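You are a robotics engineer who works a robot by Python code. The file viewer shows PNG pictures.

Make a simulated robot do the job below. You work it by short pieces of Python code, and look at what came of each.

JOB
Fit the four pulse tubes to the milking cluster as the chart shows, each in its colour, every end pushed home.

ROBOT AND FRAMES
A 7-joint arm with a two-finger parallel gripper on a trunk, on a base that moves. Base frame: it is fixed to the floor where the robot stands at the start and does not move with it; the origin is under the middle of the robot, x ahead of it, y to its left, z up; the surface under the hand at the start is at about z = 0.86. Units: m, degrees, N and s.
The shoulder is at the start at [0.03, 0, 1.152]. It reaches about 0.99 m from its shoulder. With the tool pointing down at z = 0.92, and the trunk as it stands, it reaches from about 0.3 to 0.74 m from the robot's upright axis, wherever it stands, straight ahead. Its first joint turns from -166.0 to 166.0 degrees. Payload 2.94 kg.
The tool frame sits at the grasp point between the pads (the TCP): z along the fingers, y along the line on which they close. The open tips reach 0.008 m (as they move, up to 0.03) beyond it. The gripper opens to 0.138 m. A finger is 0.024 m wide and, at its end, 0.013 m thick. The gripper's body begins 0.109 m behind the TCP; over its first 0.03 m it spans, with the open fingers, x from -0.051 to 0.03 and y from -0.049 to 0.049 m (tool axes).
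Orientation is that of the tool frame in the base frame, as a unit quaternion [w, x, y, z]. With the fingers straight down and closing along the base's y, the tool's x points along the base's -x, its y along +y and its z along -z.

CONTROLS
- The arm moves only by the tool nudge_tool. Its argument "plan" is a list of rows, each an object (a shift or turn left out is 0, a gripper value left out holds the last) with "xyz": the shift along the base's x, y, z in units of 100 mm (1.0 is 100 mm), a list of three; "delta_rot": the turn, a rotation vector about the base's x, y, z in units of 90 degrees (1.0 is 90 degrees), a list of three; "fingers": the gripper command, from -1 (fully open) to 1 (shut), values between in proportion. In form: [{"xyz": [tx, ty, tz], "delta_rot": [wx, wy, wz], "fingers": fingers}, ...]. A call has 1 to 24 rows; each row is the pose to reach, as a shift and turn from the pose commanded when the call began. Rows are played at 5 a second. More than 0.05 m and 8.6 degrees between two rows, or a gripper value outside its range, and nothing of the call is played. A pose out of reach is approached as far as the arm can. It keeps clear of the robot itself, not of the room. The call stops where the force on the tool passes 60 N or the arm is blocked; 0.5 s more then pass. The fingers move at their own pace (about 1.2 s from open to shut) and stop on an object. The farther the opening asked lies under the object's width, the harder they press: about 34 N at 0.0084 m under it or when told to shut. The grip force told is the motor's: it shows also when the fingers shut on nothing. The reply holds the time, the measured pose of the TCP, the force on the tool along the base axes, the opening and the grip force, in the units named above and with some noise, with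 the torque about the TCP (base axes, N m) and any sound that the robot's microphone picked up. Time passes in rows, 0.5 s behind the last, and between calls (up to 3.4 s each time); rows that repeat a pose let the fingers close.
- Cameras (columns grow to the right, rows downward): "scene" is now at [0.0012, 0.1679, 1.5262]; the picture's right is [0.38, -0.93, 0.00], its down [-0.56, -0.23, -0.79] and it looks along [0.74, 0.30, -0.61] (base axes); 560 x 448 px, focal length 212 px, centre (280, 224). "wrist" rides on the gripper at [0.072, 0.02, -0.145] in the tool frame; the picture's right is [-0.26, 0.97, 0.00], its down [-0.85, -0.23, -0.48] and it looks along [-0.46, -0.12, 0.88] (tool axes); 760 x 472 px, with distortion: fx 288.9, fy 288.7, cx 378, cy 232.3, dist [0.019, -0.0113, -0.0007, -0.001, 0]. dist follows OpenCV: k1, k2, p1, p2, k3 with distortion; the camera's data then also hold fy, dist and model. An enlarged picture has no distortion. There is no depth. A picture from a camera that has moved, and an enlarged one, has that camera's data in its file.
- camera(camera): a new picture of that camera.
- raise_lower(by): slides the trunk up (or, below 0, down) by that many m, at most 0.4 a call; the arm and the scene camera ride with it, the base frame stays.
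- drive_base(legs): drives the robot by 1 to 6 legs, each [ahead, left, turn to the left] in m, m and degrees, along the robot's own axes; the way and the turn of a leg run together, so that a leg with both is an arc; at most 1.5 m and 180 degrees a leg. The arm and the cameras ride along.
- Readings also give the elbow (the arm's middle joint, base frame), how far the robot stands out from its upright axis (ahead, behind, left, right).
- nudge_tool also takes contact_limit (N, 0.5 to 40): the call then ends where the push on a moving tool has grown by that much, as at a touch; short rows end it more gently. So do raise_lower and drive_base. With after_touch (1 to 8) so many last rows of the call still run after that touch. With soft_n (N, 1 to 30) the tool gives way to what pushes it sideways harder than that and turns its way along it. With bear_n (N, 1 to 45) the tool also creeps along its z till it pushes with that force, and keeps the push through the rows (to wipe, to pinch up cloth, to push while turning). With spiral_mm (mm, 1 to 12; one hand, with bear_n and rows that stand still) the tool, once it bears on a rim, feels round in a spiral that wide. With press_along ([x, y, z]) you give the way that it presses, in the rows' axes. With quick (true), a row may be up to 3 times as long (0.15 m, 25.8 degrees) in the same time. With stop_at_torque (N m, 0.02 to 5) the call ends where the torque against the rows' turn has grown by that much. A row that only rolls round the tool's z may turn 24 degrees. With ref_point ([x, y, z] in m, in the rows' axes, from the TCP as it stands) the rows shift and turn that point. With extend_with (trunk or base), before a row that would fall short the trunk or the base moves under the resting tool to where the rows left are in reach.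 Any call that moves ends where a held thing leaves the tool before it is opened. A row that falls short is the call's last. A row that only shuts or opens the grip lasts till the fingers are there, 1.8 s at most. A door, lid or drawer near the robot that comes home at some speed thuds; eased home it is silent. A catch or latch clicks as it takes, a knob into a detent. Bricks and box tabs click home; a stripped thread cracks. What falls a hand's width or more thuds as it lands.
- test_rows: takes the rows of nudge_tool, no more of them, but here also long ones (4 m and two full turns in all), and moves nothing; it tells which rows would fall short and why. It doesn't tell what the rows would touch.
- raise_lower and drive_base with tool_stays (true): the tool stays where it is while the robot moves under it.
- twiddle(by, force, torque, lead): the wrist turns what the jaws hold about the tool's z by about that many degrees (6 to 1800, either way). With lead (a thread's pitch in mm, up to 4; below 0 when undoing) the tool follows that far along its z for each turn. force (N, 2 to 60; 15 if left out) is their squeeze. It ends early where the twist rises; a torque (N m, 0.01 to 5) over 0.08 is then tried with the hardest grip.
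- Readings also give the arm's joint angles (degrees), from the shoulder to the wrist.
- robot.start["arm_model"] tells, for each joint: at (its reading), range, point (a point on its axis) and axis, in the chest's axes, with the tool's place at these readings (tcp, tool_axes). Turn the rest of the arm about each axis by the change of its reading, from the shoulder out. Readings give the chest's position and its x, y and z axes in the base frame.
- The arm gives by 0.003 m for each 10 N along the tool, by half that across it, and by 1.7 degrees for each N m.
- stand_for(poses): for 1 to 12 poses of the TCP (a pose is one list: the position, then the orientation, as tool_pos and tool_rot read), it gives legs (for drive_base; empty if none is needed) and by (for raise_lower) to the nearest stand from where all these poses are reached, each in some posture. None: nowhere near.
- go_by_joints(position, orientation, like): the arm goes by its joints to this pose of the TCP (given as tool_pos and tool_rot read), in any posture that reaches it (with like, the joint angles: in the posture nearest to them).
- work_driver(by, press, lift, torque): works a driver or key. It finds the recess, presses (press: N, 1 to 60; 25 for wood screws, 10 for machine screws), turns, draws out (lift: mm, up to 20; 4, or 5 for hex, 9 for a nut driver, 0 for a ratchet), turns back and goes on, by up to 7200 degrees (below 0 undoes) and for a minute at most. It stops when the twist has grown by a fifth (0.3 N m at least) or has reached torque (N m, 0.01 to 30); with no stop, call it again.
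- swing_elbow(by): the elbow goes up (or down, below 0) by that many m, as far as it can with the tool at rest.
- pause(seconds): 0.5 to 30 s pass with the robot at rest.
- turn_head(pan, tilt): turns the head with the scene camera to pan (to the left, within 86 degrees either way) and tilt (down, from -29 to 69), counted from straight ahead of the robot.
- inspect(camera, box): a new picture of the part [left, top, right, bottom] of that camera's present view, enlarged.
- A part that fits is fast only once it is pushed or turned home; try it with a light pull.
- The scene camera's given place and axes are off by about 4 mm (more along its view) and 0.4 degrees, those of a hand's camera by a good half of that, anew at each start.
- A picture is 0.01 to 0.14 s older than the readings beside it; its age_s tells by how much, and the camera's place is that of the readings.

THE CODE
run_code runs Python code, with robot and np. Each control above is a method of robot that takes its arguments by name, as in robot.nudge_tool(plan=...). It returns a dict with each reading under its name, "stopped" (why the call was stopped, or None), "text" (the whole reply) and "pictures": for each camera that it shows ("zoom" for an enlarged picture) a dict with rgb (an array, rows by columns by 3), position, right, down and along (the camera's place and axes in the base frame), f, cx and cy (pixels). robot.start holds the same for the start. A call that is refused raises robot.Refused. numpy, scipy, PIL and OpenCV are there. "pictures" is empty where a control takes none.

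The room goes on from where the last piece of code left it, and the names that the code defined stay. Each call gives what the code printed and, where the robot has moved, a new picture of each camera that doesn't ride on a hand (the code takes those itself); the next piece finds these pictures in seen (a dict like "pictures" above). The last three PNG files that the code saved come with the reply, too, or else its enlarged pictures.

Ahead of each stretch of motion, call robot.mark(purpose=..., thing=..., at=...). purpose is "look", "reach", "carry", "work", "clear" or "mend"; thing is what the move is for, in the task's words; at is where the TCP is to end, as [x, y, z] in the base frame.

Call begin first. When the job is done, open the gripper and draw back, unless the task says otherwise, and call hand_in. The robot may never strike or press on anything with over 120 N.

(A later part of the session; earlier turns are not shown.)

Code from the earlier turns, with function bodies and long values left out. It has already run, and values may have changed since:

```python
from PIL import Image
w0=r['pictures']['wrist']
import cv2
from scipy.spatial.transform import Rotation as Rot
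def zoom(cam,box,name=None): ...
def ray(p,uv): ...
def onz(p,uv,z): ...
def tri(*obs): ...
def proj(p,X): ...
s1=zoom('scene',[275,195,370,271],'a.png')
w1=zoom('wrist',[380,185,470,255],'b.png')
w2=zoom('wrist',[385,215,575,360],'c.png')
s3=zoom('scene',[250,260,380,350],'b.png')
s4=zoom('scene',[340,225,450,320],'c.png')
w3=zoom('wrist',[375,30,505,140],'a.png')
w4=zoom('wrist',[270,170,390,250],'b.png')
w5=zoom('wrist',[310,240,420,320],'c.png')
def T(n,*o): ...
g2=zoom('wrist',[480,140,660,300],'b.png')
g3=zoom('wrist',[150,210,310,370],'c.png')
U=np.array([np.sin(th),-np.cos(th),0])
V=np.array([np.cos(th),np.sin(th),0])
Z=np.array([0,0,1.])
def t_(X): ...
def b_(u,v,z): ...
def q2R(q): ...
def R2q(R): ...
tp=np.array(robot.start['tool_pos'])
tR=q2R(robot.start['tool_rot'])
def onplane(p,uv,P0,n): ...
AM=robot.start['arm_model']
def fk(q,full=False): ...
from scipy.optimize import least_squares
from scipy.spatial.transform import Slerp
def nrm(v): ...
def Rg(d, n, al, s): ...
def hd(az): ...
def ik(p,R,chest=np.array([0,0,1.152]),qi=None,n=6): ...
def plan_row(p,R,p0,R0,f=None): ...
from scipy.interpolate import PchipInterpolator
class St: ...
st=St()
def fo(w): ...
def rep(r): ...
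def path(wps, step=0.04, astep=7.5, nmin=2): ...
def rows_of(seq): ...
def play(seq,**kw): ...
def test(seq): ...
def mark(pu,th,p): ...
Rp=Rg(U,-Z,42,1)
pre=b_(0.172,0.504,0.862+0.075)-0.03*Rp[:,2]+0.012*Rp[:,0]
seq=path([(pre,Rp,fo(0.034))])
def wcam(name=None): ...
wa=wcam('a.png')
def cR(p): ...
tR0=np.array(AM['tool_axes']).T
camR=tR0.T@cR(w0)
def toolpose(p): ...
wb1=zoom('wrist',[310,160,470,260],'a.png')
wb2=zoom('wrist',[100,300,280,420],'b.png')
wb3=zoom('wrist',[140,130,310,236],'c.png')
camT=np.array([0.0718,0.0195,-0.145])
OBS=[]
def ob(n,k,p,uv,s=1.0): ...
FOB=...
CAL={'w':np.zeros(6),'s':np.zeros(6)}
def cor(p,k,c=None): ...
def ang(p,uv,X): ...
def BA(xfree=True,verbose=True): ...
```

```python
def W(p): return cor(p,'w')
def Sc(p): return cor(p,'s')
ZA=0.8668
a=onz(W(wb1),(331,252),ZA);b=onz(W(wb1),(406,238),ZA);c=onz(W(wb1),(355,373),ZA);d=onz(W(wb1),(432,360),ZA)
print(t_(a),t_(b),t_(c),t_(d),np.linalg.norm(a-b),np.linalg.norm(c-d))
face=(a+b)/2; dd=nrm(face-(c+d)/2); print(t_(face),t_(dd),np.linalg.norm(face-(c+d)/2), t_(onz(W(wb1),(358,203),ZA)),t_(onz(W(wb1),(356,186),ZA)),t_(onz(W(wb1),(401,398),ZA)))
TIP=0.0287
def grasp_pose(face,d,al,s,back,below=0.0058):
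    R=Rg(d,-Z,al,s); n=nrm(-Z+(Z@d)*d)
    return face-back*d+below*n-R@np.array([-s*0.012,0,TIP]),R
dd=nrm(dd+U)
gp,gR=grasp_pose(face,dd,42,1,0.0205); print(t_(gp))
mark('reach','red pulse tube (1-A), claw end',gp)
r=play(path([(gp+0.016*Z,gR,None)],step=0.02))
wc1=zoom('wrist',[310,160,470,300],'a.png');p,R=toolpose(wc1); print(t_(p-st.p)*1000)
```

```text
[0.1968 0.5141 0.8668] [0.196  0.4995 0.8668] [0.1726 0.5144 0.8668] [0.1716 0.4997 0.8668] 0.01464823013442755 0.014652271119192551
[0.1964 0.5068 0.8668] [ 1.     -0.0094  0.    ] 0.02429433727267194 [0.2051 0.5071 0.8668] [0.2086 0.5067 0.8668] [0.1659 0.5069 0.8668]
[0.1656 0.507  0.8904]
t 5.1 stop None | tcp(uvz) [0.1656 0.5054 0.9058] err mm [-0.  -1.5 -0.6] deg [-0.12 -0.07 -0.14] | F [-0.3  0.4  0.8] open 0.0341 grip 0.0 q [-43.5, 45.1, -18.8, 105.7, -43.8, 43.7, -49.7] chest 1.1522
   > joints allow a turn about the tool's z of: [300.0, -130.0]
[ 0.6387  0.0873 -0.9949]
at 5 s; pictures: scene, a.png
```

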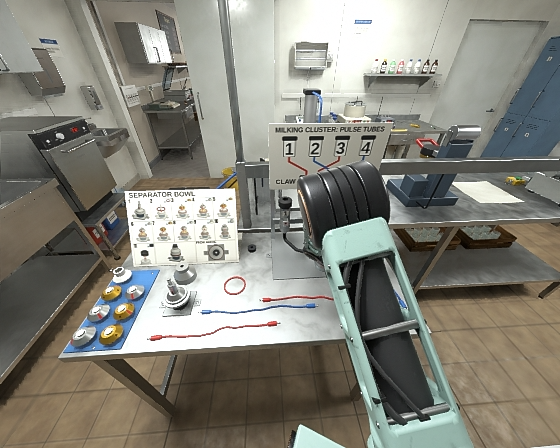

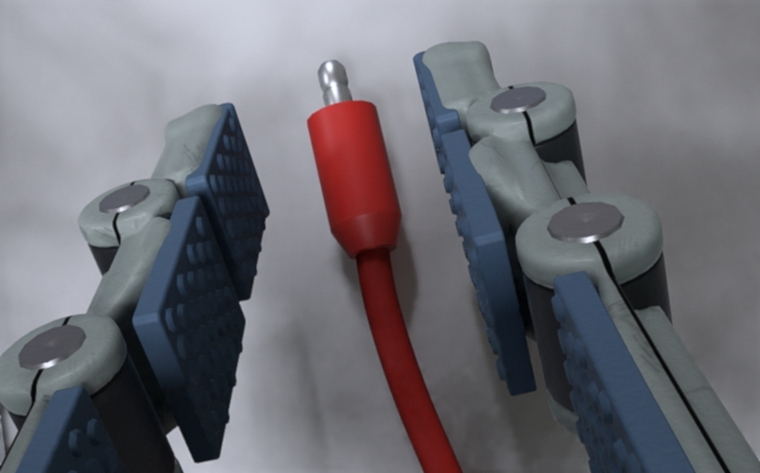

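```python
for za in (0.861,0.864,0.8668,0.870):
    o=[]
    for w,pts in ((wb1,[(331,252),(406,238),(355,373),(432,360),(358,203)]),(wc1,[(307,121),(376,107),(331,229),(402,216),(332.5,75)])):
        a,b,c,d,e=[onz(W(w),uv,za) for uv in pts]; o.append((round(np.linalg.norm(a-b),4),round(np.linalg.norm(c-d),4),t_((a+b)/2)[:2],t_(e)[:2]))
    print(za,o)
for i in range(4):
    w=wcam(); print(t_(w['position']),w['age_s'])
Image.fromarray(w['rgb']).save('a.png')
wc2=zoom('wrist',[100,60,270,166],'b.png')
```

```text
0.861 [(np.float64(0.015), np.float64(0.015), array([0.1982, 0.5073]), array([0.2072, 0.5075])), (np.float64(0.0152), np.float64(0.0152), array([0.1989, 0.5076]), array([0.2082, 0.5076]))]
0.864 [(np.float64(0.0148), np.float64(0.0148), array([0.1973, 0.507 ]), array([0.2061, 0.5073])), (np.float64(0.015), np.float64(0.0149), array([0.1977, 0.5073]), array([0.2069, 0.5073]))]
0.8668 [(np.float64(0.0146), np.float64(0.0147), array([0.1964, 0.5068]), array([0.2051, 0.5071])), (np.float64(0.0148), np.float64(0.0147), array([0.1966, 0.5071]), array([0.2056, 0.5071]))]
0.87 [(np.float64(0.0145), np.float64(0.0145), array([0.1954, 0.5066]), array([0.204 , 0.5068])), (np.float64(0.0145), np.float64(0.0145), array([0.1954, 0.5068]), array([0.2042, 0.5068]))]
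[0.1231 0.4876 1.0613] 0.016
[0.1231 0.4876 1.0613] 0.016
[0.1231 0.4876 1.0613] 0.016
[0.1231 0.4876 1.0613] 0.016
at 5 s; pictures: a.png, b.png
```

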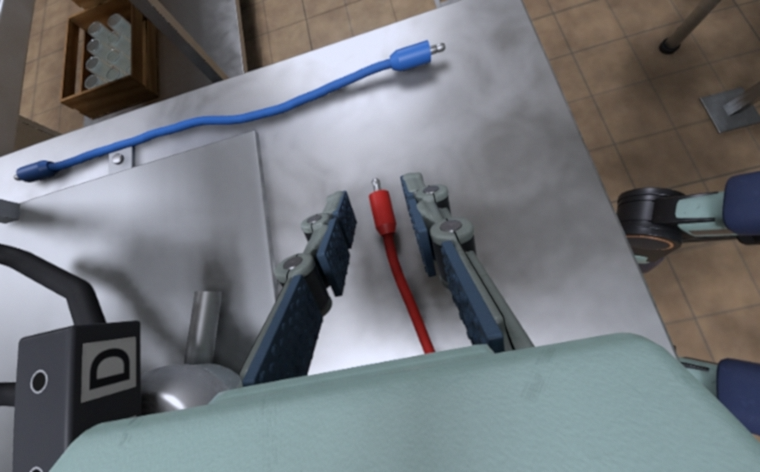

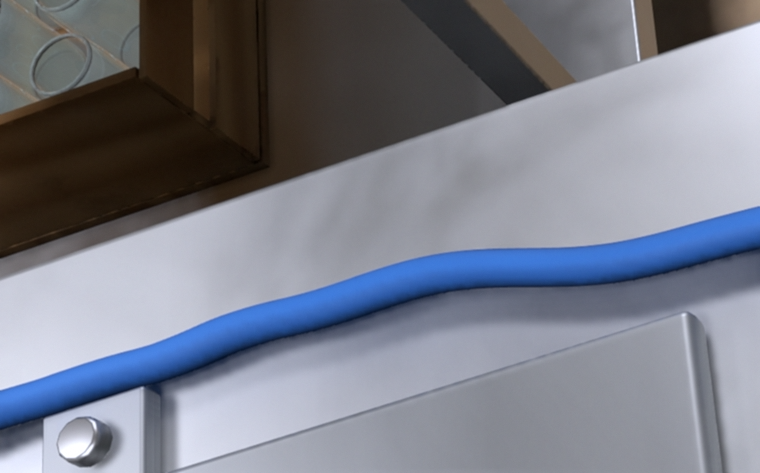

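```python
wc3=zoom('wrist',[0,330,150,424],'b.png')
ob('plateFR','w',wc2,(690,313));ob('bolt','w',wc2,(78,440));ob('R1R_ball','w',wc1,(332.5,75))
ZA=0.8673
gp,gR=grasp_pose(b_(0.1964,0.507,ZA),dd,42,1,0.0205,0.006)
r=play(path([(gp,gR,None)],step=0.005),contact_limit=4)
wd=zoom('wrist',[310,140,470,280],'a.png');p,R=toolpose(wd); print(t_(p-gp)*1000)
if not r['stopped']:
    r=play([(st.p,st.R,1.0)])
    we=zoom('wrist',[310,140,470,280],'c.png');p,R=toolpose(we); print(t_(p-gp)*1000)
```

```text
t 6.4 stop None | tcp(uvz) [0.1662 0.5082 0.8893] err mm [ 0.6  1.1 -1.4] deg [0.   0.06 0.07] | F [0.6 0.3 0.7] open 0.0341 grip 0.0 q [-44.4, 47.3, -20.0, 105.2, -43.0, 42.1, -49.3] chest 1.1519
   > joints allow a turn about the tool's z of: [300.0, -140.0]
[-0.6743  1.8184 -0.938 ]
t 7.2 stop None | tcp(uvz) [0.1664 0.5083 0.8892] err mm [ 0.7  1.1 -1.5] deg [0.   0.06 0.07] | F [ 0.  -0.1  0.3] open 0.0153 grip 34.3 q [-44.4, 47.3, -20.0, 105.2, -43.0, 42.0, -49.3] chest 1.1519
   > mean force: [0.14, -0.09, 0.17]
   > joints allow a turn about the tool's z of: [300.0, -140.0]
[-0.7179  1.7644 -0.9383]
at 7 s; pictures: scene, b.png, a.png, c.png
```

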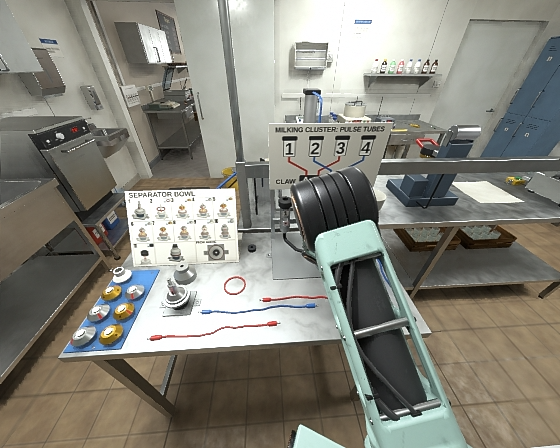

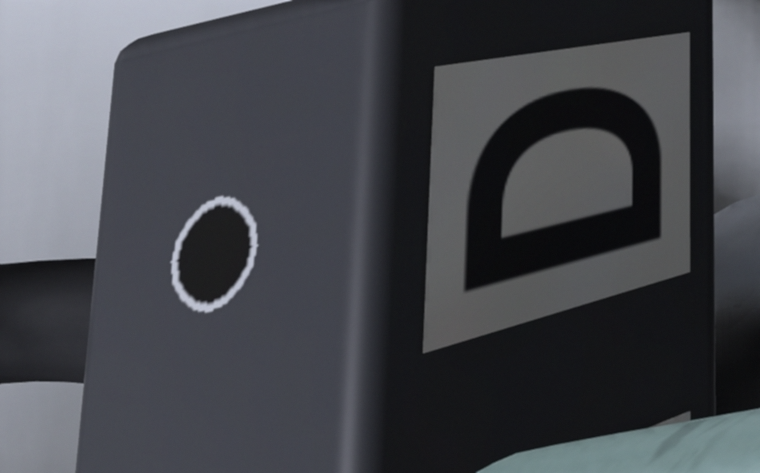

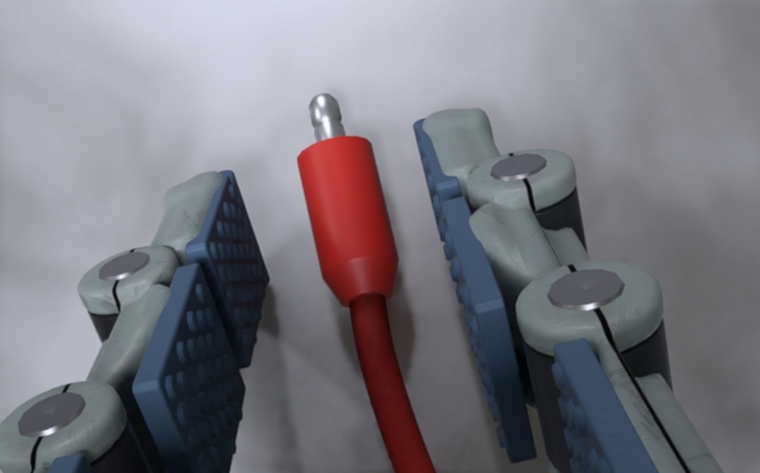

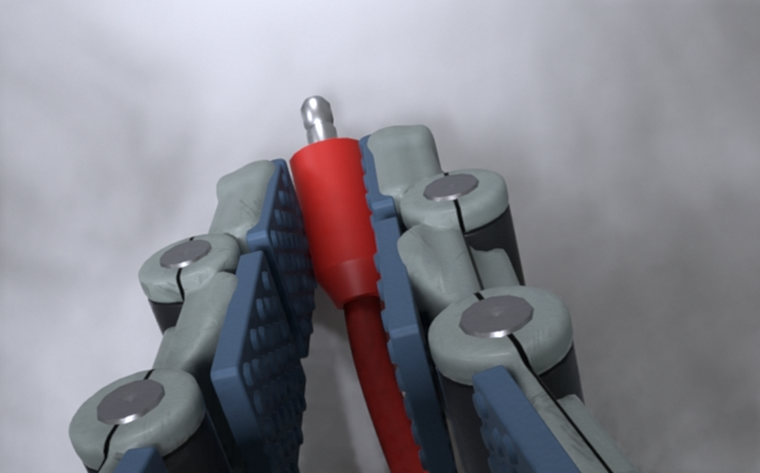

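```python
ob('D','w',wc3,(214.5,254.5))
LM=BA(False)
def inhand(w,uvball,d,z=None):
    p,R=toolpose(w); B=onz(W(w),uvball,ZA if z is None else z); 
    dt=R.T@d; dt[1]=0; return R.T@(B-p),nrm(dt)
ballT,dT=inhand(we,(316,111),dd); print(ballT,dT)
BF=0.009 # ball centre to sleeve face
def ins_pose(sock,d,n,gap):
    # tool pose with sleeve face 'gap' short of the socket
    al=np.degrees(np.arcsin(dT[2])); R=Rg(d,n,al,np.sign(dT[0]))
    return sock-gap*d+BF*d-R@ballT,R
hp,hR=ins_pose(LM['A'],-Z,hd(65),0.024); print(t_(hp))
def mix(Ra,Rb,t): return Slerp([0,1],Rot.from_matrix([Ra,Rb]))(t).as_matrix()
seq=path([(st.p+b_(-0.008,0.0,0.045),mix(st.R,hR,0.08)),(b_(0.10,0.565,1.012),mix(st.R,hR,0.55)),(hp+0.012*Z+0.004*U-0.008*V,mix(st.R,hR,0.95)),(hp,hR)]); test(seq)
mark('carry','red pulse tube (1-A), claw end',hp)
r=play(seq)
wf=zoom('wrist',[310,140,470,280],'a.png');p,R=toolpose(wf); print(t_(p-hp)*1000)
wg=wcam('b.png')
sf=zoom('scene',[255,215,375,311],'c.png')
```

```text
cost 7.815634357143039 104 w off(tool) mm [-3.849  -1.5043  1.6593] [-0.0991  0.0946  0.0313] s [3.7132 0.3607 5.6103] [ 0.1994  0.2527 -0.1462] finger [-0.      0.0073  0.0283] [0.0002 0.0008 0.0011]
   1 [-0.0822  0.7508  1.0099] [2.9 1.7 3.6]
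   2 [0.0179 0.7527 1.0087] [3.2 1.2 3.5]
   3 [0.1182 0.753  1.009 ] [3.6 0.9 3.5]
   4 [0.2183 0.753  1.0094] [4.1 1.  3.7]
   A [0.0179 0.6421 0.9597] [1.7 0.7 2.8]
   B [0.0518 0.6426 0.9594] [1.7 0.6 2.8]
   C [0.086  0.6431 0.959 ] [0.9 0.6 1.4]
   D [0.1199 0.6427 0.9598] [0.9 0.6 1.2]
   R1R_back [0.1659 0.5068 0.8667] [1.  0.9 3.7]
   R1R_ball [0.2054 0.507  0.8666] [0.7 0.9 2.4]
   R2R_tip [-0.1219  0.4201  0.8645] [1.4 1.4 5.6]
   bolt [0.2903 0.7243 0.8653] [2.  0.8 1.9]
   plateFL [-0.1402  0.592   0.8645] [1.6 1.4 4. ]
   plateFR [0.2762 0.5937 0.866 ] [1.6 1.  2.4]
[ 0.0144 -0.0006  0.043 ] [0.7446 0.     0.6676]
[0.038  0.6321 1.0141]
14 rows: every row is in reach
t 10.6 stop None | tcp(uvz) [0.0389 0.6332 1.0136] err mm [ 1.   1.1 -0.5] deg [ 0.07 -0.18 -0.19] | F [ 0.1  0.5 -0.5] open 0.0146 grip 33.6 q [12.3, 45.0, 23.5, 87.1, 40.2, 53.9, -111.4] chest 1.1517
   > joints allow a turn about the tool's z of: [300.0, -120.0]
[ 1.5515  1.5264 -2.0906]
at 11 s; pictures: scene, a.png, b.png, c.png
```

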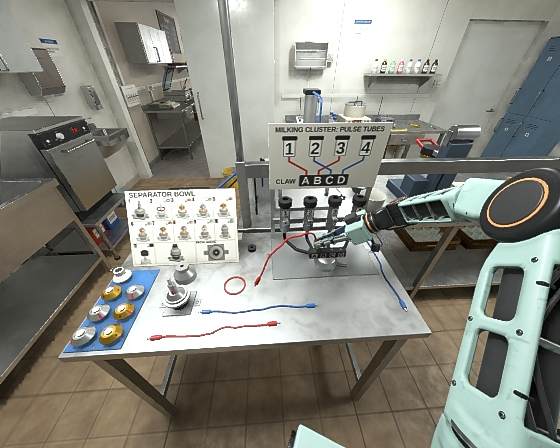

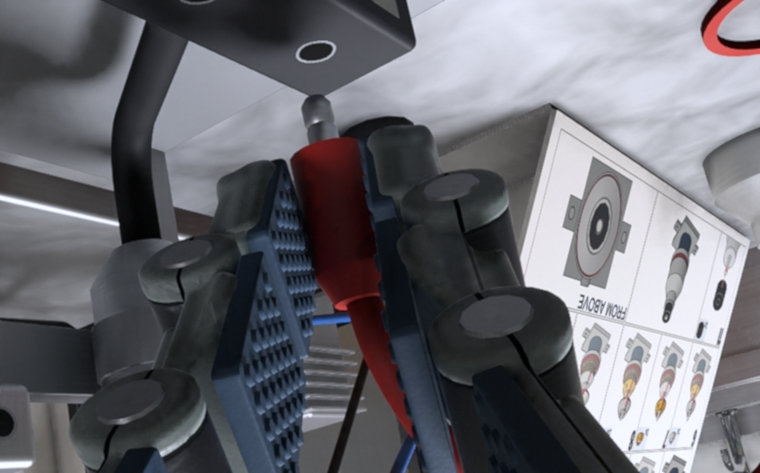

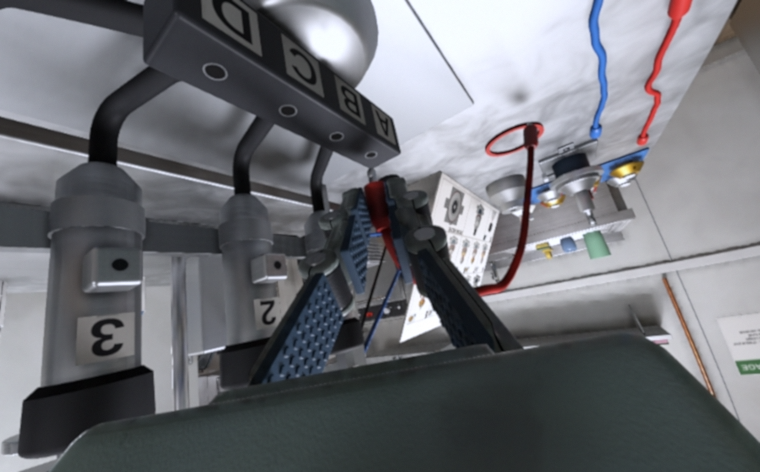

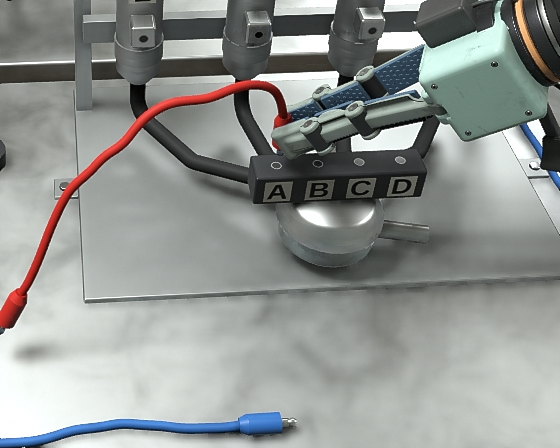

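```python
wf2=zoom('wrist',[190,45,390,170],'a.png')
wf3=zoom('wrist',[90,210,300,340],'b.png')
sf2=zoom('scene',[290,225,350,273],'c.png')
for k in 'ABCD': print(k,proj(W(wf2),LM[k]),proj(Sc(sf2),LM[k]))
for k in '23': print(k,proj(W(wf3),LM[k]))
print(proj(W(wf),LM['A']))
for w in (wf,wf2): p,R=toolpose(w); print(t_(p-hp)*1000, proj(Sc(sf2),p+R@ballT))
```

```text
A [684.4406 413.5452] [226.217  237.3064]
B [550.7001 342.7437] [308.7586 233.8815]
C [362.1634 242.4811] [391.5501 230.5754]
D [87.067 99.456] [474.3911 226.4004]
2 [672.3149 201.557 ]
3 [ 99.4283 202.652 ]
[315.5477  51.5842]
[ 1.5515  1.5264 -2.0906] [232.9048 211.0466]
[ 1.304   1.7406 -1.9229] [232.2188 210.4743]
at 12 s; pictures: a.png, b.png, c.png
```

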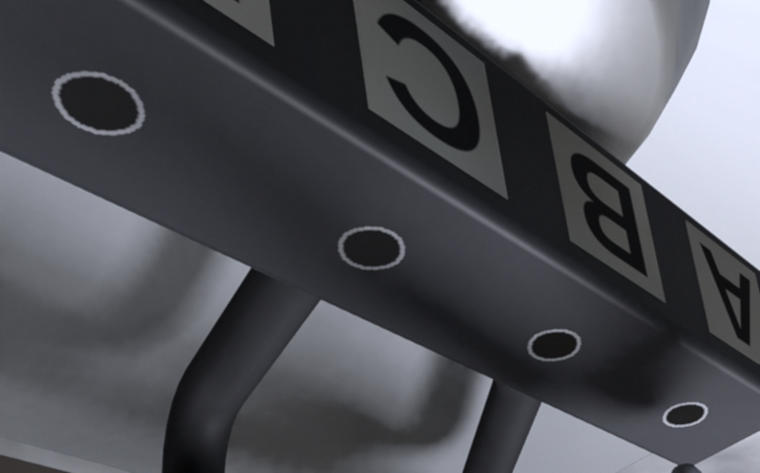

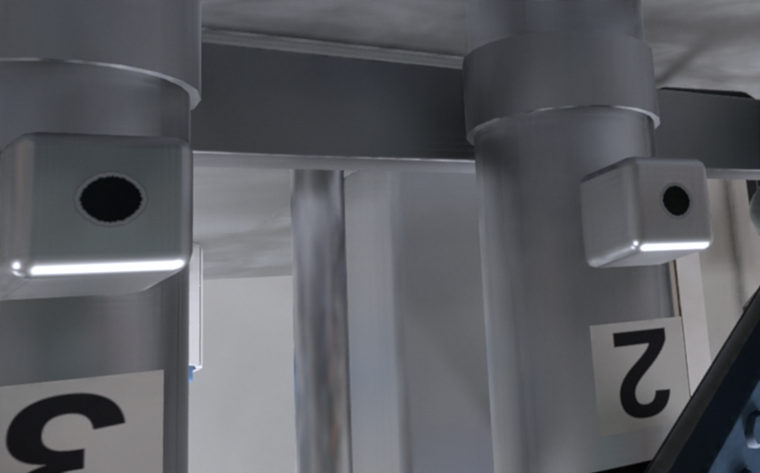

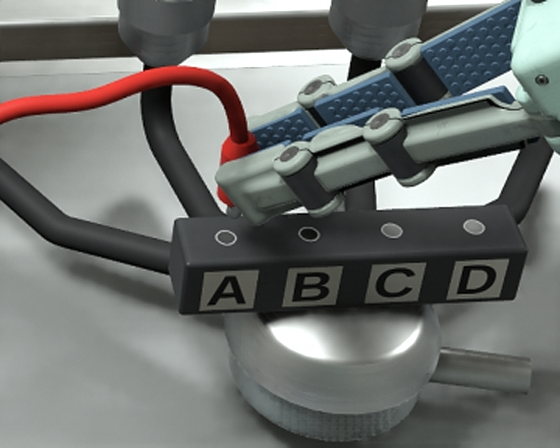

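```python
for k,uv in zip('ABCD',[(685.5,414.7),(554.3,344.8),(371.3,247.5),(99,103.5)]): ob(k,'w',wf2,uv)
ob('2','w',wf3,(676.5,200.3));ob('3','w',wf3,(112,199))
ob('ballA','w',wf,(316,110));ob('ballA','s',sf2,(234,211.5),2)
LM=BA(False)
p,R=toolpose(wf); print('ball from grasp',t_(p+R@ballT))
hp,hR=ins_pose(LM['A'],-Z,hd(65),0.0155)
def servo(target,R,w):
    # commanded pose that cancels the present tracking error
    p,_=toolpose(w); return target-(p-st.p)
mark('carry','red pulse tube (1-A), claw end',hp)
r=play(path([(hp-0.6*(toolpose(wf2)[0]-st.p),hR)],step=0.005))
def check(k,name='a.png'):
    w=zoom('wrist',[320,130,450,230],name);p,R=toolpose(w); print('face-socket mm',t_(p+R@(ballT-BF*dT)-LM[k])*1000,'socket px',proj(W(w),LM[k]),'ball px',proj(W(w),p+R@ballT)); return w
w=check('A')
```

```text
cost 8.85079053697407 120 w off(tool) mm [-3.9286 -1.6233  0.8507] [-0.044   0.1312 -0.0454] s [ 3.5805 -0.0109  5.3917] [ 0.1707  0.218  -0.2049] finger [-0.      0.0067  0.0277] [0.0002 0.0005 0.0009]
   1 [-0.0829  0.7507  1.01  ] [2.6 1.5 2.9]
   2 [0.0172 0.7524 1.009 ] [0.6 0.7 0.5]
   3 [0.1174 0.7529 1.0092] [0.9 0.6 0.5]
   4 [0.2176 0.7531 1.0097] [4.  0.8 3.5]
   A [0.0174 0.6422 0.9598] [0.4 0.5 0.5]
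   B [0.0513 0.6425 0.9597] [0.4 0.5 0.6]
   C [0.0854 0.6427 0.9597] [0.5 0.5 0.6]
   D [0.1193 0.6426 0.9603] [0.6 0.4 0.6]
   R1R_back [0.1655 0.5067 0.8672] [1.  0.8 3.6]
   R1R_ball [0.205 0.507 0.867] [0.7 0.8 2.2]
   R2R_tip [-0.1222  0.4195  0.8654] [1.2 1.3 5.3]
   ballA [0.0195 0.6439 0.9725] [0.4 1.  0.6]
   bolt [0.2895 0.7241 0.8659] [1.9 0.5 1.8]
   plateFL [-0.1407  0.5914  0.8652] [1.3 1.3 3.5]
   plateFR [0.2756 0.5937 0.8667] [1.6 0.9 2.2]
ball from grasp [0.0196 0.6438 0.9726]
t 13.3 stop None | tcp(uvz) [0.0356 0.6315 1.0063] err mm [-1.1  0.3 -0.5] deg [ 0.23 -0.06  0.04] | F [-0.2 -0.1 -0.3] open 0.0146 grip 33.9 q [12.5, 45.6, 23.7, 87.6, 40.4, 53.2, -112.3] chest 1.1517
   > joints allow a turn about the tool's z of: [300.0, -120.0]
face-socket mm [ 1.4707  0.889  16.0239] socket px [316.2869 157.4306] ball px [314.4    201.7981]
at 13 s; pictures: scene, a.png
```

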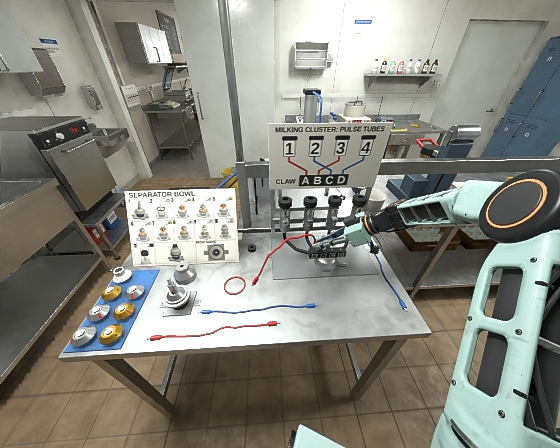

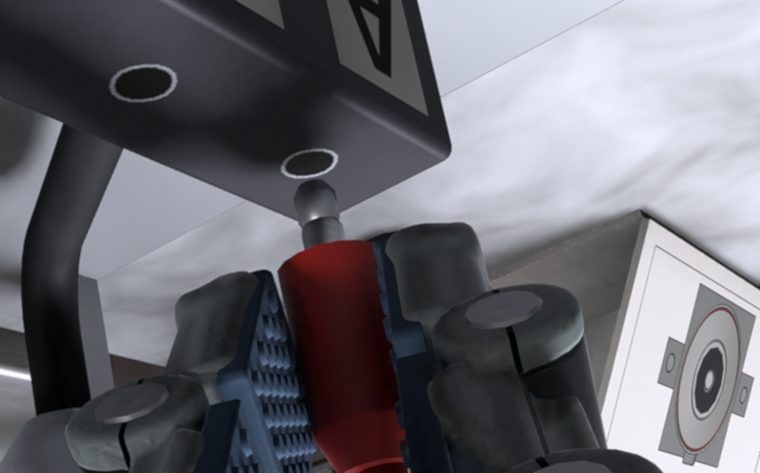

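```python
def rel(w,k,uv,uvball=None):
    # offset (face - socket) using the socket as seen in the picture
    p,R=toolpose(w); o,d=ray(W(w),uv); Xs=o+d*((LM[k]-o)@d)
    B=p+R@ballT
    if uvball is not None:
        o,d=ray(W(w),uvball); B=o+d*((B-o)@d)
    e=B-BF*R@dT-Xs; print('face-socket mm',t_(e)*1000); return e
e=rel(w,'A',(309.5,163.5),(316.5,201))
sg=zoom('scene',[290,225,350,273],'c.png')
p,R=toolpose(w);print(proj(Sc(sg),LM['A']+e-BF*Z),proj(Sc(sg),LM['A']+(e[2]-BF)*Z))
Image.fromarray(sg['rgb'][180:260,180:280]).resize((800,640),Image.BICUBIC).save('c.png')
```

```text
face-socket mm [ 0.9987 -0.4928 15.4276]
[230.5899 226.5621] [227.9003 225.795 ]
at 14 s; pictures: c.png
```

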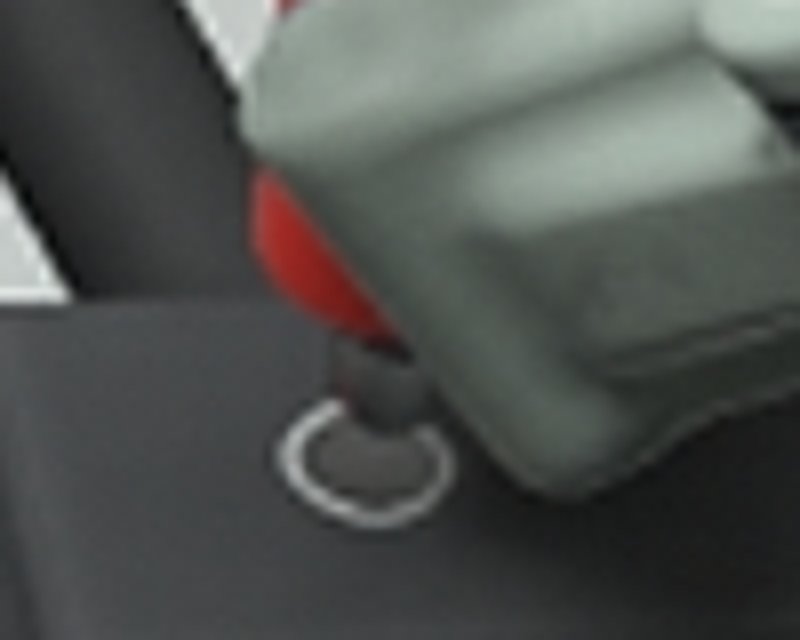

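```python
tgt=st.p+b_(-0.0005,0.0006,-0.0165)
mark('work','red pulse tube (1-A), claw end into A',tgt)
r=play(path([(st.p+b_(-0.0005,0.0006,-0.002),st.R),(tgt,st.R)],step=0.002),contact_limit=10)
w=check('A')
```

```text
t 16.5 stop None | tcp(uvz) [0.0369 0.6327 0.9943] err mm [0.7 1.  4. ] deg [0.27 0.28 0.18] | F [ 0.  -2.1  9.1] open 0.0146 grip 34.0 q [12.8, 47.2, 24.1, 87.5, 40.6, 52.4, -113.5] chest 1.1511
   > joints allow a turn about the tool's z of: [300.0, -120.0]
face-socket mm [-1.1009  0.4385  5.6815] socket px [316.7723 219.8996] ball px [314.2483 201.866 ]
at 17 s; pictures: scene, a.png
```

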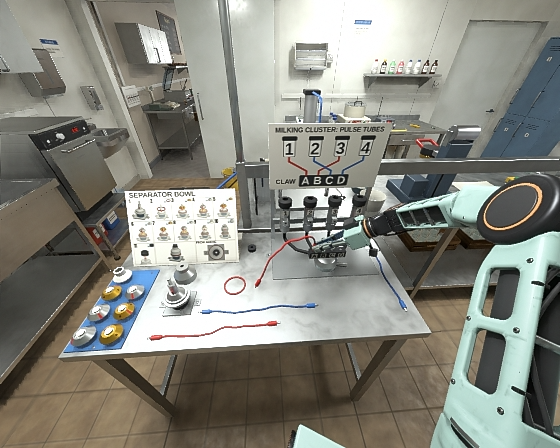

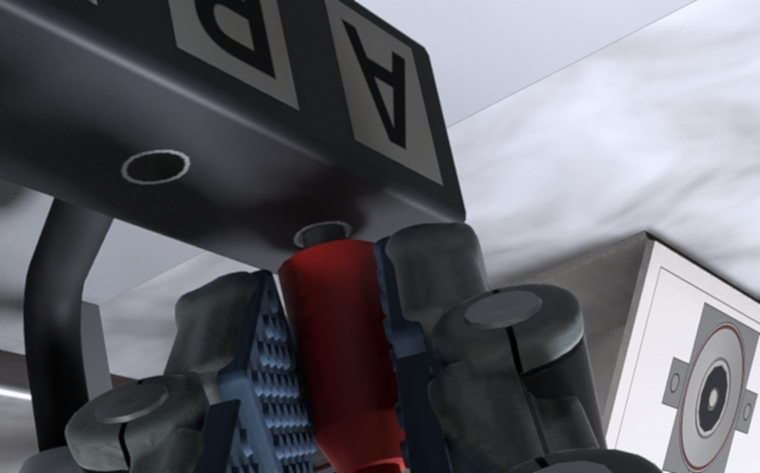

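```python
rel(w,'A',(322.5,235.5))
tgt=st.p+b_(0,-0.0003,-0.005)
mark('work','red pulse tube (1-A), press home in A',tgt)
r=play(path([(tgt,st.R)],step=0.002),contact_limit=14)
w=check('A')
```

```text
face-socket mm [-0.1524  0.2473  3.6219]
t 17.6 stop None | tcp(uvz) [0.0365 0.6319 0.9895] err mm [0.2 0.5 4.2] deg [0.49 0.3  0.  ] | F [ 0.  -1.8  8.3] open 0.0146 grip 34.2 q [12.9, 47.6, 24.2, 87.7, 40.7, 51.9, -114.1] chest 1.151
   > joints allow a turn about the tool's z of: [300.0, -120.0]
   > heard: snap
face-socket mm [-1.4664 -0.4403  0.4282] socket px [317.3421 256.2576] ball px [314.2727 201.7852]
at 18 s; pictures: scene, a.png
```

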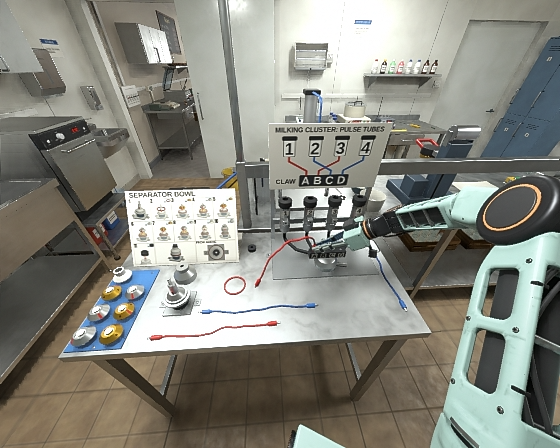

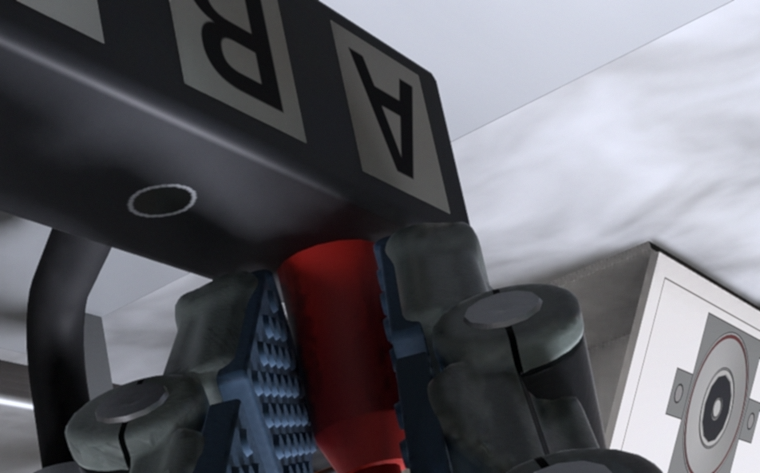

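```python
tgt=st.p+b_(0,0,0.0058)
mark('work','red pulse tube (1-A), light pull at A',tgt)
r=play(path([(tgt,st.R)],step=0.003))
w=check('A')
```

```text
t 18.5 stop None | tcp(uvz) [0.0363 0.6321 0.9897] err mm [ 0.1  0.7 -1.4] deg [0.07 0.1  0.14] | F [-1.4 -0.2 -1.7] open 0.0146 grip 33.7 q [12.7, 47.3, 24.0, 87.7, 40.4, 52.0, -113.5] chest 1.1506
   > joints allow a turn about the tool's z of: [300.0, -120.0]
face-socket mm [-1.3025  1.4401 -0.9864] socket px [330.8813 260.6148] ball px [314.3402 201.7083]
at 19 s; pictures: scene, a.png
```

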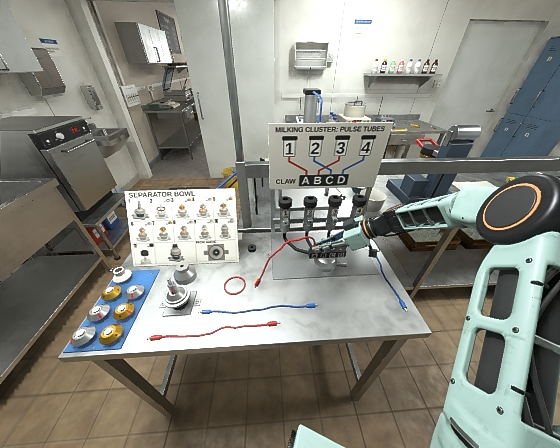

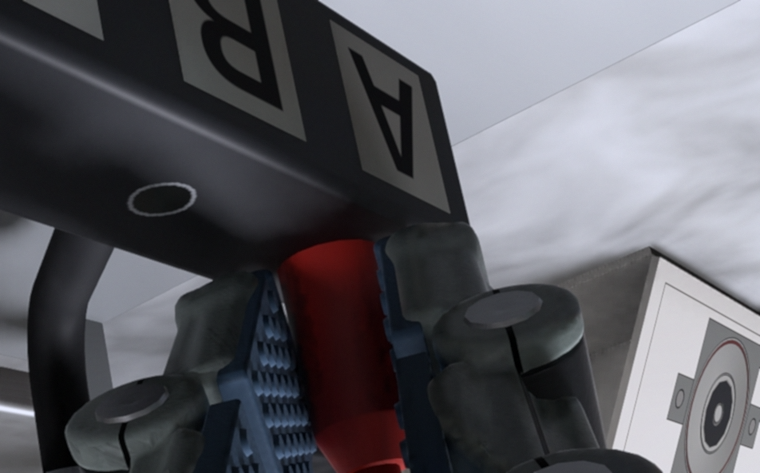

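```python
mark('clear','red pulse tube (1-A), claw end',st.p)
r=play([(st.p,st.R,fo(0.030))])
wh=zoom('wrist',[470,100,600,185],'a.png')
sh=zoom('scene',[235,225,325,297],'b.png')
wh0=wcam('c.png')
```

```text
t 19.1 stop None | tcp(uvz) [0.0368 0.6319 0.9912] err mm [0.6 0.5 0.1] deg [ 0.06 -0.02  0.03] | F [ 1.3 -0.5  0. ] open 0.0297 grip 0.1 q [12.6, 47.1, 23.9, 87.7, 40.3, 52.0, -113.3] chest 1.1508
   > mean force: [0.06, -0.45, -0.46]
   > joints allow a turn about the tool's z of: [300.0, -120.0]
at 19 s; pictures: scene, a.png, b.png, c.png
```

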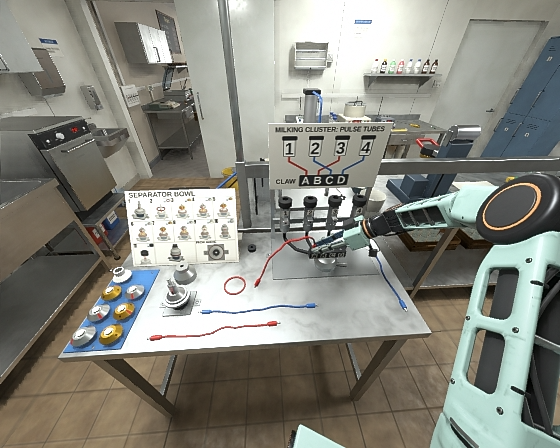

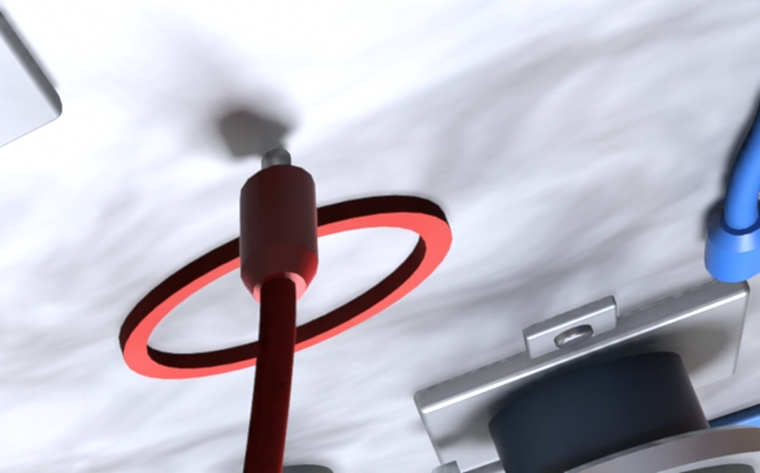

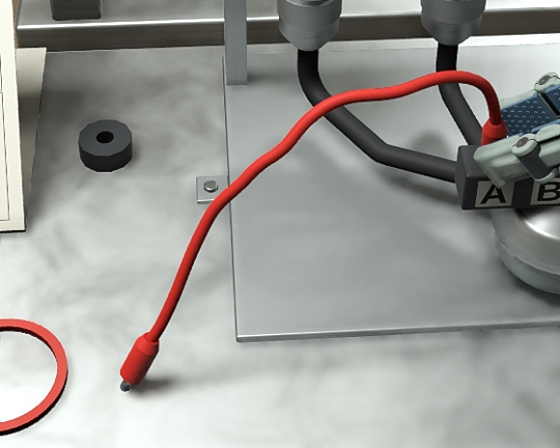

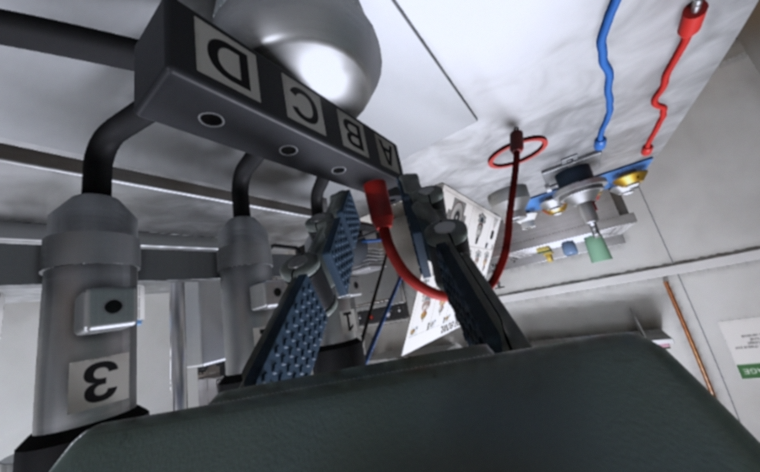

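```python
from PIL import ImageDraw
from scipy.spatial import ConvexHull
RS=0.0073
def circ(c,d,r,n=40):
    a=nrm(np.cross(d,[0.3,0.5,0.81]));b=np.cross(d,a);t=np.linspace(0,2*np.pi,n,endpoint=False)
    return c+r*(np.outer(np.cos(t),a)+np.outer(np.sin(t),b))
def projN(p,X):
    D=(X-p['position'])@cR(p); return np.c_[p['cx']+p['f']*D[:,0]/D[:,2],p['cy']+p['f']*D[:,1]/D[:,2]]
def outl(p,face,d):
    A=projN(p,np.vstack([circ(face,d,RS),circ(face-0.0245*d,d,RS),circ(face-0.031*d,d,0.0048)]))
    B=projN(p,np.vstack([circ(face,d,0.0028),circ(face+0.009*d,d,0.003),circ(face+0.0112*d,d,0.002),circ(face+0.012*d,d,0.0005)]))
    return A[ConvexHull(A).vertices],B[ConvexHull(B).vertices]
def overlay(ps,face,d,name='a.png',size=450):
    tiles=[]
    for p in ps:
        A,B=outl(p,face,d); al=np.vstack([A,B]); c=(al.max(0)+al.min(0))/2; h=(al.max(0)-al.min(0)).max()*0.8
        k=size/(2*h); M=np.array([[k,0,-k*(c[0]-h)],[0,k,-k*(c[1]-h)]])
        im=Image.fromarray(cv2.warpAffine(p['rgb'],M,(size,size),flags=cv2.INTER_CUBIC)); dr=ImageDraw.Draw(im)
        for Q in (A,B): dr.polygon([tuple((q-(c-h))*k) for q in Q],outline=(0,255,0))
        tiles.append(np.array(im))
    Image.fromarray(np.hstack(tiles)).save(name)
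from scipy.ndimage import map_coordinates, gaussian_filter
def colmap(p,col):
    im=gaussian_filter(p['rgb'].astype(float),(0.8,0.8,0)); s=im.sum(2)+25
    m=(im[...,0]-im[...,2])/s/0.30 if col=='r' else (im[...,2]-im[...,0])/s/0.27
    return np.clip(m,0,1)
def fitplug(ps,face,d,col,ball=None,it=5):
    ms=[colmap(p,col) for p in ps]
    for _ in range(it):
        E=[]
        for p,m in zip(ps,ms):
            A,_B=outl(p,face,d); sc=p['f']/((face-p['position'])@p['along']); pts=[]; bk=projN(p,np.array([face-0.031*d,face-0.05*d]))
            for i in range(len(A)):
                a,b=A[i],A[(i+1)%len(A)]; L=np.linalg.norm(b-a); t=(b-a)/L; n=np.array([t[1],-t[0]])
                if n@(a-A.mean(0))<0: n=-n
                for s in np.arange(0,L,sc*0.001):
                    q=a+s*t; u=np.clip((q-bk[0])@(bk[1]-bk[0])/((bk[1]-bk[0])**2).sum(),0,1)
                    if np.linalg.norm(q-bk[0]-u*(bk[1]-bk[0]))<0.005*sc: continue
                    o=np.linspace(-0.002*sc,0.002*sc,41); v=map_coordinates(m,[q[1]+o*n[1],q[0]+o*n[0]],order=1)
                    if v[:4].mean()>0.6 and v[-4:].mean()<0.25:
                        g=np.stack([map_coordinates(p['rgb'][...,c].astype(float),[q[1]+o*n[1],q[0]+o*n[0]],order=1) for c in range(3)],1)
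                        g=np.linalg.norm(np.gradient(gaussian_filter(g,(2,0)),axis=0),axis=1); j0=np.argmax(v<0.5); lo=max(j0-5,0); j=lo+np.argmax(g[lo:j0+6]); pts.append(q+o[j]*n)
            E.append(np.array(pts).reshape(-1,2))
        a1=nrm(np.cross(d,[0.3,0.5,0.81]));a2=np.cross(d,a1)
        def f(x):
            F=face+x[:3];D=nrm(d+x[3]*a1+x[4]*a2);res=[]
            for i,(p,e) in enumerate(zip(ps,E)):
                off=x[5+3*i:8+3*i]; A,_B=outl(p,F+off,D); eq=ConvexHull(A).equations; sc=p['f']/((F-p['position'])@p['along'])
                if len(e): res+=list((e@eq[:,:2].T+eq[:,2]).max(1)/(0.7+sc*0.00012))
                if ball and ball[i] is not None: res+=list((projN(p,(F+off+BF*D)[None])[0]-ball[i])/(0.7+sc*0.00012)*3)
                res+=list(off/0.0004)
            return np.r_[res,x[:3]/0.01,x[3:5]/0.3]
        s=least_squares(f,np.zeros(5+3*len(ps)),loss='soft_l1',x_scale=[0.001]*3+[0.03]*2+[0.001]*3*len(ps),diff_step=None)
        face=face+s.x[:3];d=nrm(d+s.x[3]*a1+s.x[4]*a2)
    print('face',t_(face),'d',t_(d),'n',[len(e) for e in E],'rms',np.sqrt(np.mean(s.fun**2)).round(2),'off',np.round(s.x[5:]*1000,1))
    return face,d
Bl,e1=tri((W(wh),(276.5,160)),(Sc(sh),(125,386.5)));Bk,e2=tri((W(wh),(279,288)),(Sc(sh),(151,338)))
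print(t_(Bl),t_(Bk),e1,e2,np.linalg.norm(Bl-Bk)); d=nrm(Bl-Bk); print(t_(d))
face,d=fitplug([W(wh),Sc(sh)],Bl-BF*d,d,'r',[(276.5,161),(125,386.5)])
overlay([W(wh),Sc(sh)],face,d)
for al in (25,35):
    gR=Rg(d,-Z,al,-1); print(al,[t_(gR[:,i]) for i in range(3)], ik(face-0.015*d-0.02*gR[:,2],gR,n=3))
```

```text
[-0.2084  0.5626  0.8608] [-0.1912  0.5696  0.8958] [0.0002, 0.0002] [0.0002, 0.0002] 0.03968779735922899
[-0.4337 -0.1778 -0.8833]
face [-0.2046  0.5644  0.8692] d [-0.4356 -0.1762 -0.8827] n [38, 85] rms 0.93 off [ 0.   0.2  0.2 -0.  -0.2 -0.2]
25 [array([0.7407, 0.2995, 0.6014]), array([ 0.3749, -0.9271,  0.    ]), array([ 0.5576,  0.2255, -0.7989])] (array([-71.,  57., -12.,  75., -29.,  63., -57.]), 0.0)
35 [array([0.8262, 0.3341, 0.4536]), array([ 0.3749, -0.9271,  0.    ]), array([ 0.4205,  0.17  , -0.8912])] (array([-64.,  52.,  -7.,  78., -25.,  58., -63.]), 0.0)
at 19 s; pictures: a.png
```

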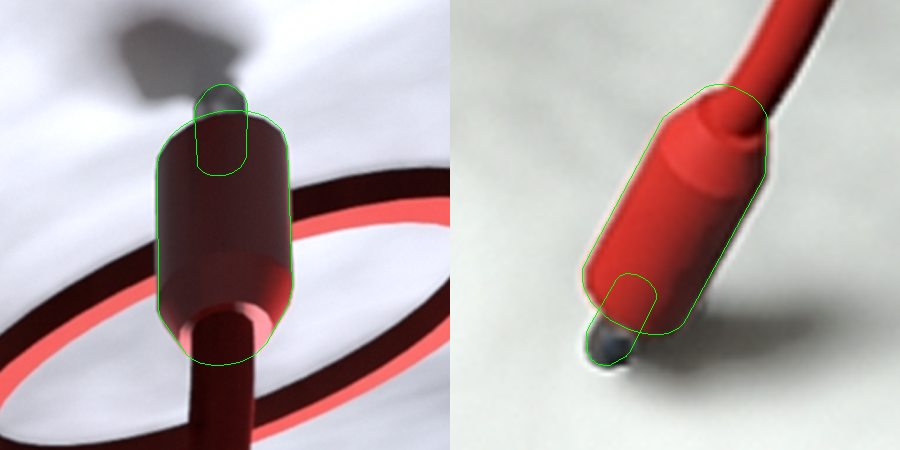

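```python
TIP=0.0277
gp,gR=grasp_pose(face,d,32,-1,0.0232,0.008)
pre=gp-0.04*gR[:,2]
p1=st.p-0.04*st.R[:,2]+0.005*Z
print(t_(p1),t_(pre))
seq=path([(p1,st.R),(b_(0.03,0.545,1.06),mix(st.R,gR,0.25),fo(0.038)),(b_(-0.12,0.51,1.04),mix(st.R,gR,0.65)),(gp-0.09*gR[:,2]-0.01*V,mix(st.R,gR,0.95)),(pre,gR)]); test(seq)
mark('reach','red pulse tube (1-A), cup end',gp)
r=play(seq)
wi=zoom('wrist',[290,140,490,280],'a.png')
si=zoom('scene',[235,225,325,297],'b.png')
```

```text
[0.0632 0.6188 1.0228] [-0.229   0.5546  0.9386]
16 rows: every row is in reach
t 22.8 stop None | tcp(uvz) [-0.2296  0.5554  0.9379] err mm [-0.6  0.8 -0.7] deg [-0.27 -0.   -0.15] | F [ 0.1  0.6 -0.1] open 0.0384 grip 0.2 q [-57.2, 51.2, 9.5, 75.1, -38.7, 69.3, -54.4] chest 1.1515
   > joints allow a turn about the tool's z of: [280.0, -130.0]
at 23 s; pictures: scene, a.png, b.png
```

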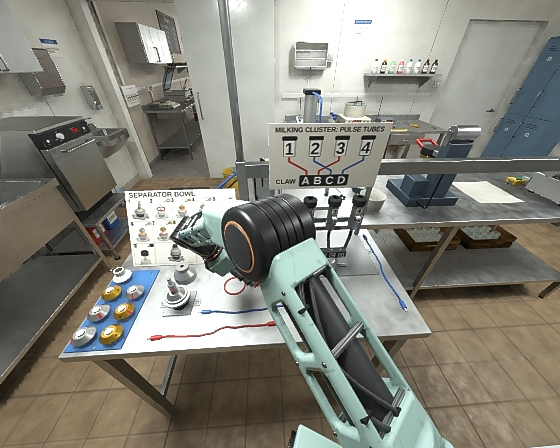

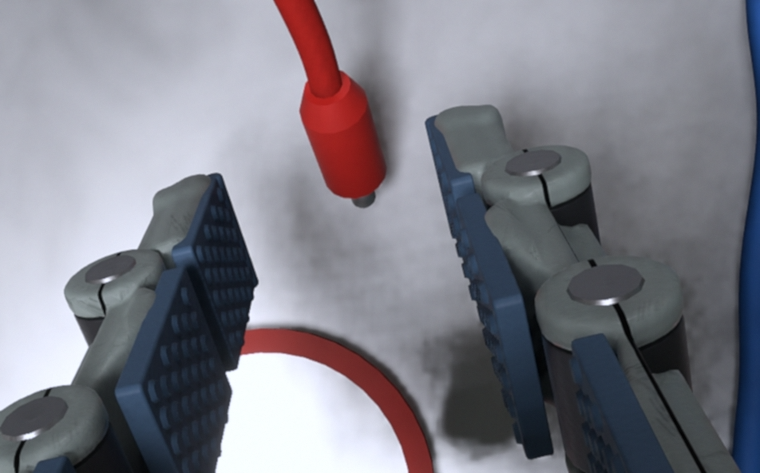

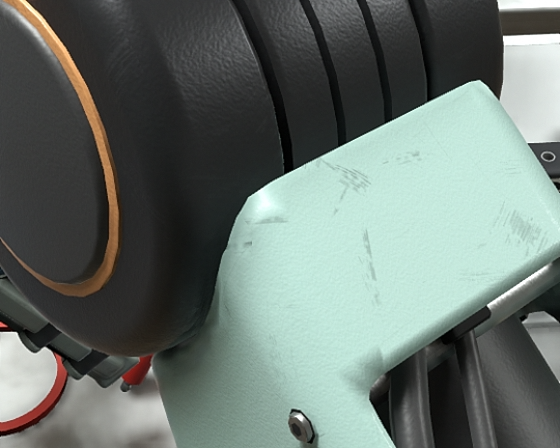

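```python
face,d=fitplug([W(wh),Sc(sh),W(wi)],face,d,'r',[(276.5,161),(125,386.5),(364,196)])
overlay([W(wh),Sc(si),W(wi)],face,d,size=380)
```

```text
face [-0.2042  0.5639  0.8697] d [-0.4388 -0.1748 -0.8814] n [35, 85, 81] rms 0.71 off [ 0.5  0.2 -0.1 -0.1  0.2 -0.1 -0.2 -0.8  0.1]
at 23 s; pictures: a.png
```

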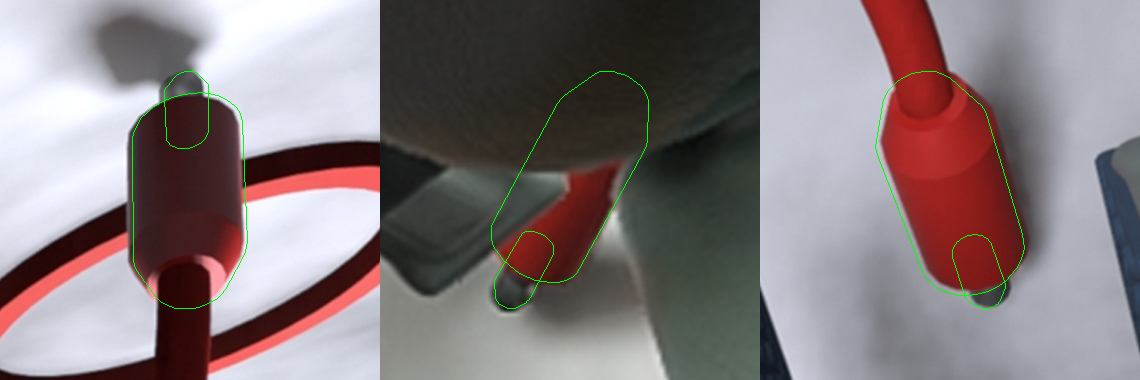

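```python
gp,gR=grasp_pose(face,d,32,-1,0.0232,0.008)
mark('reach','red pulse tube (1-A), cup end',gp)
r=play(path([(gp,gR)],step=0.014))
BOX=[300,160,480,280]
wj=zoom('wrist',BOX,'a.png')
def est_tool(ws):
    # best guess of the true tool pose at rest: mean of commanded, read and camera-derived
    ps=[st.p,st.mp]+[toolpose(w)[0] for w in ws]; return np.mean(ps,0),toolpose(ws[-1])[1]
def tcam(w):
    # picture with its camera expressed in the tool frame
    q=dict(w); q['position']=camT.copy(); q['right'],q['down'],q['along']=camR.T; return W(q)
p,R=est_tool([wj]); fT=R.T@(face-p); dT=R.T@d; print(fT,dT)
r=play([(st.p,st.R,1.0)])
wk=zoom('wrist',BOX,'b.png')
overlay([tcam(wj),tcam(wk)],fT,dT,'c.png')
```

```text
t 23.9 stop None | tcp(uvz) [-0.2118  0.5627  0.9048] err mm [-1.8  1.   0.3] deg [-0.21 -0.1   0.09] | F [0.2 0.4 0.3] open 0.0384 grip 0.0 q [-55.9, 53.6, 8.6, 76.8, -40.0, 64.9, -53.4] chest 1.1515
   > joints allow a turn about the tool's z of: [280.0, -130.0]
[-0.0113  0.001   0.034 ] [-0.8472 -0.0034  0.5313]
t 24.9 stop None | tcp(uvz) [-0.2119  0.5622  0.9058] err mm [-1.9  0.5  1.3] deg [-0.21 -0.1   0.09] | F [ 0.5  0.4 -0.7] open 0.0153 grip 34.3 q [-55.9, 53.5, 8.6, 76.9, -40.0, 65.0, -53.4] chest 1.1515
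   > mean force: [0.11, 0.13, -0.13]
   > joints allow a turn about the tool's z of: [280.0, -130.0]
at 25 s; pictures: scene, a.png, b.png, c.png
```

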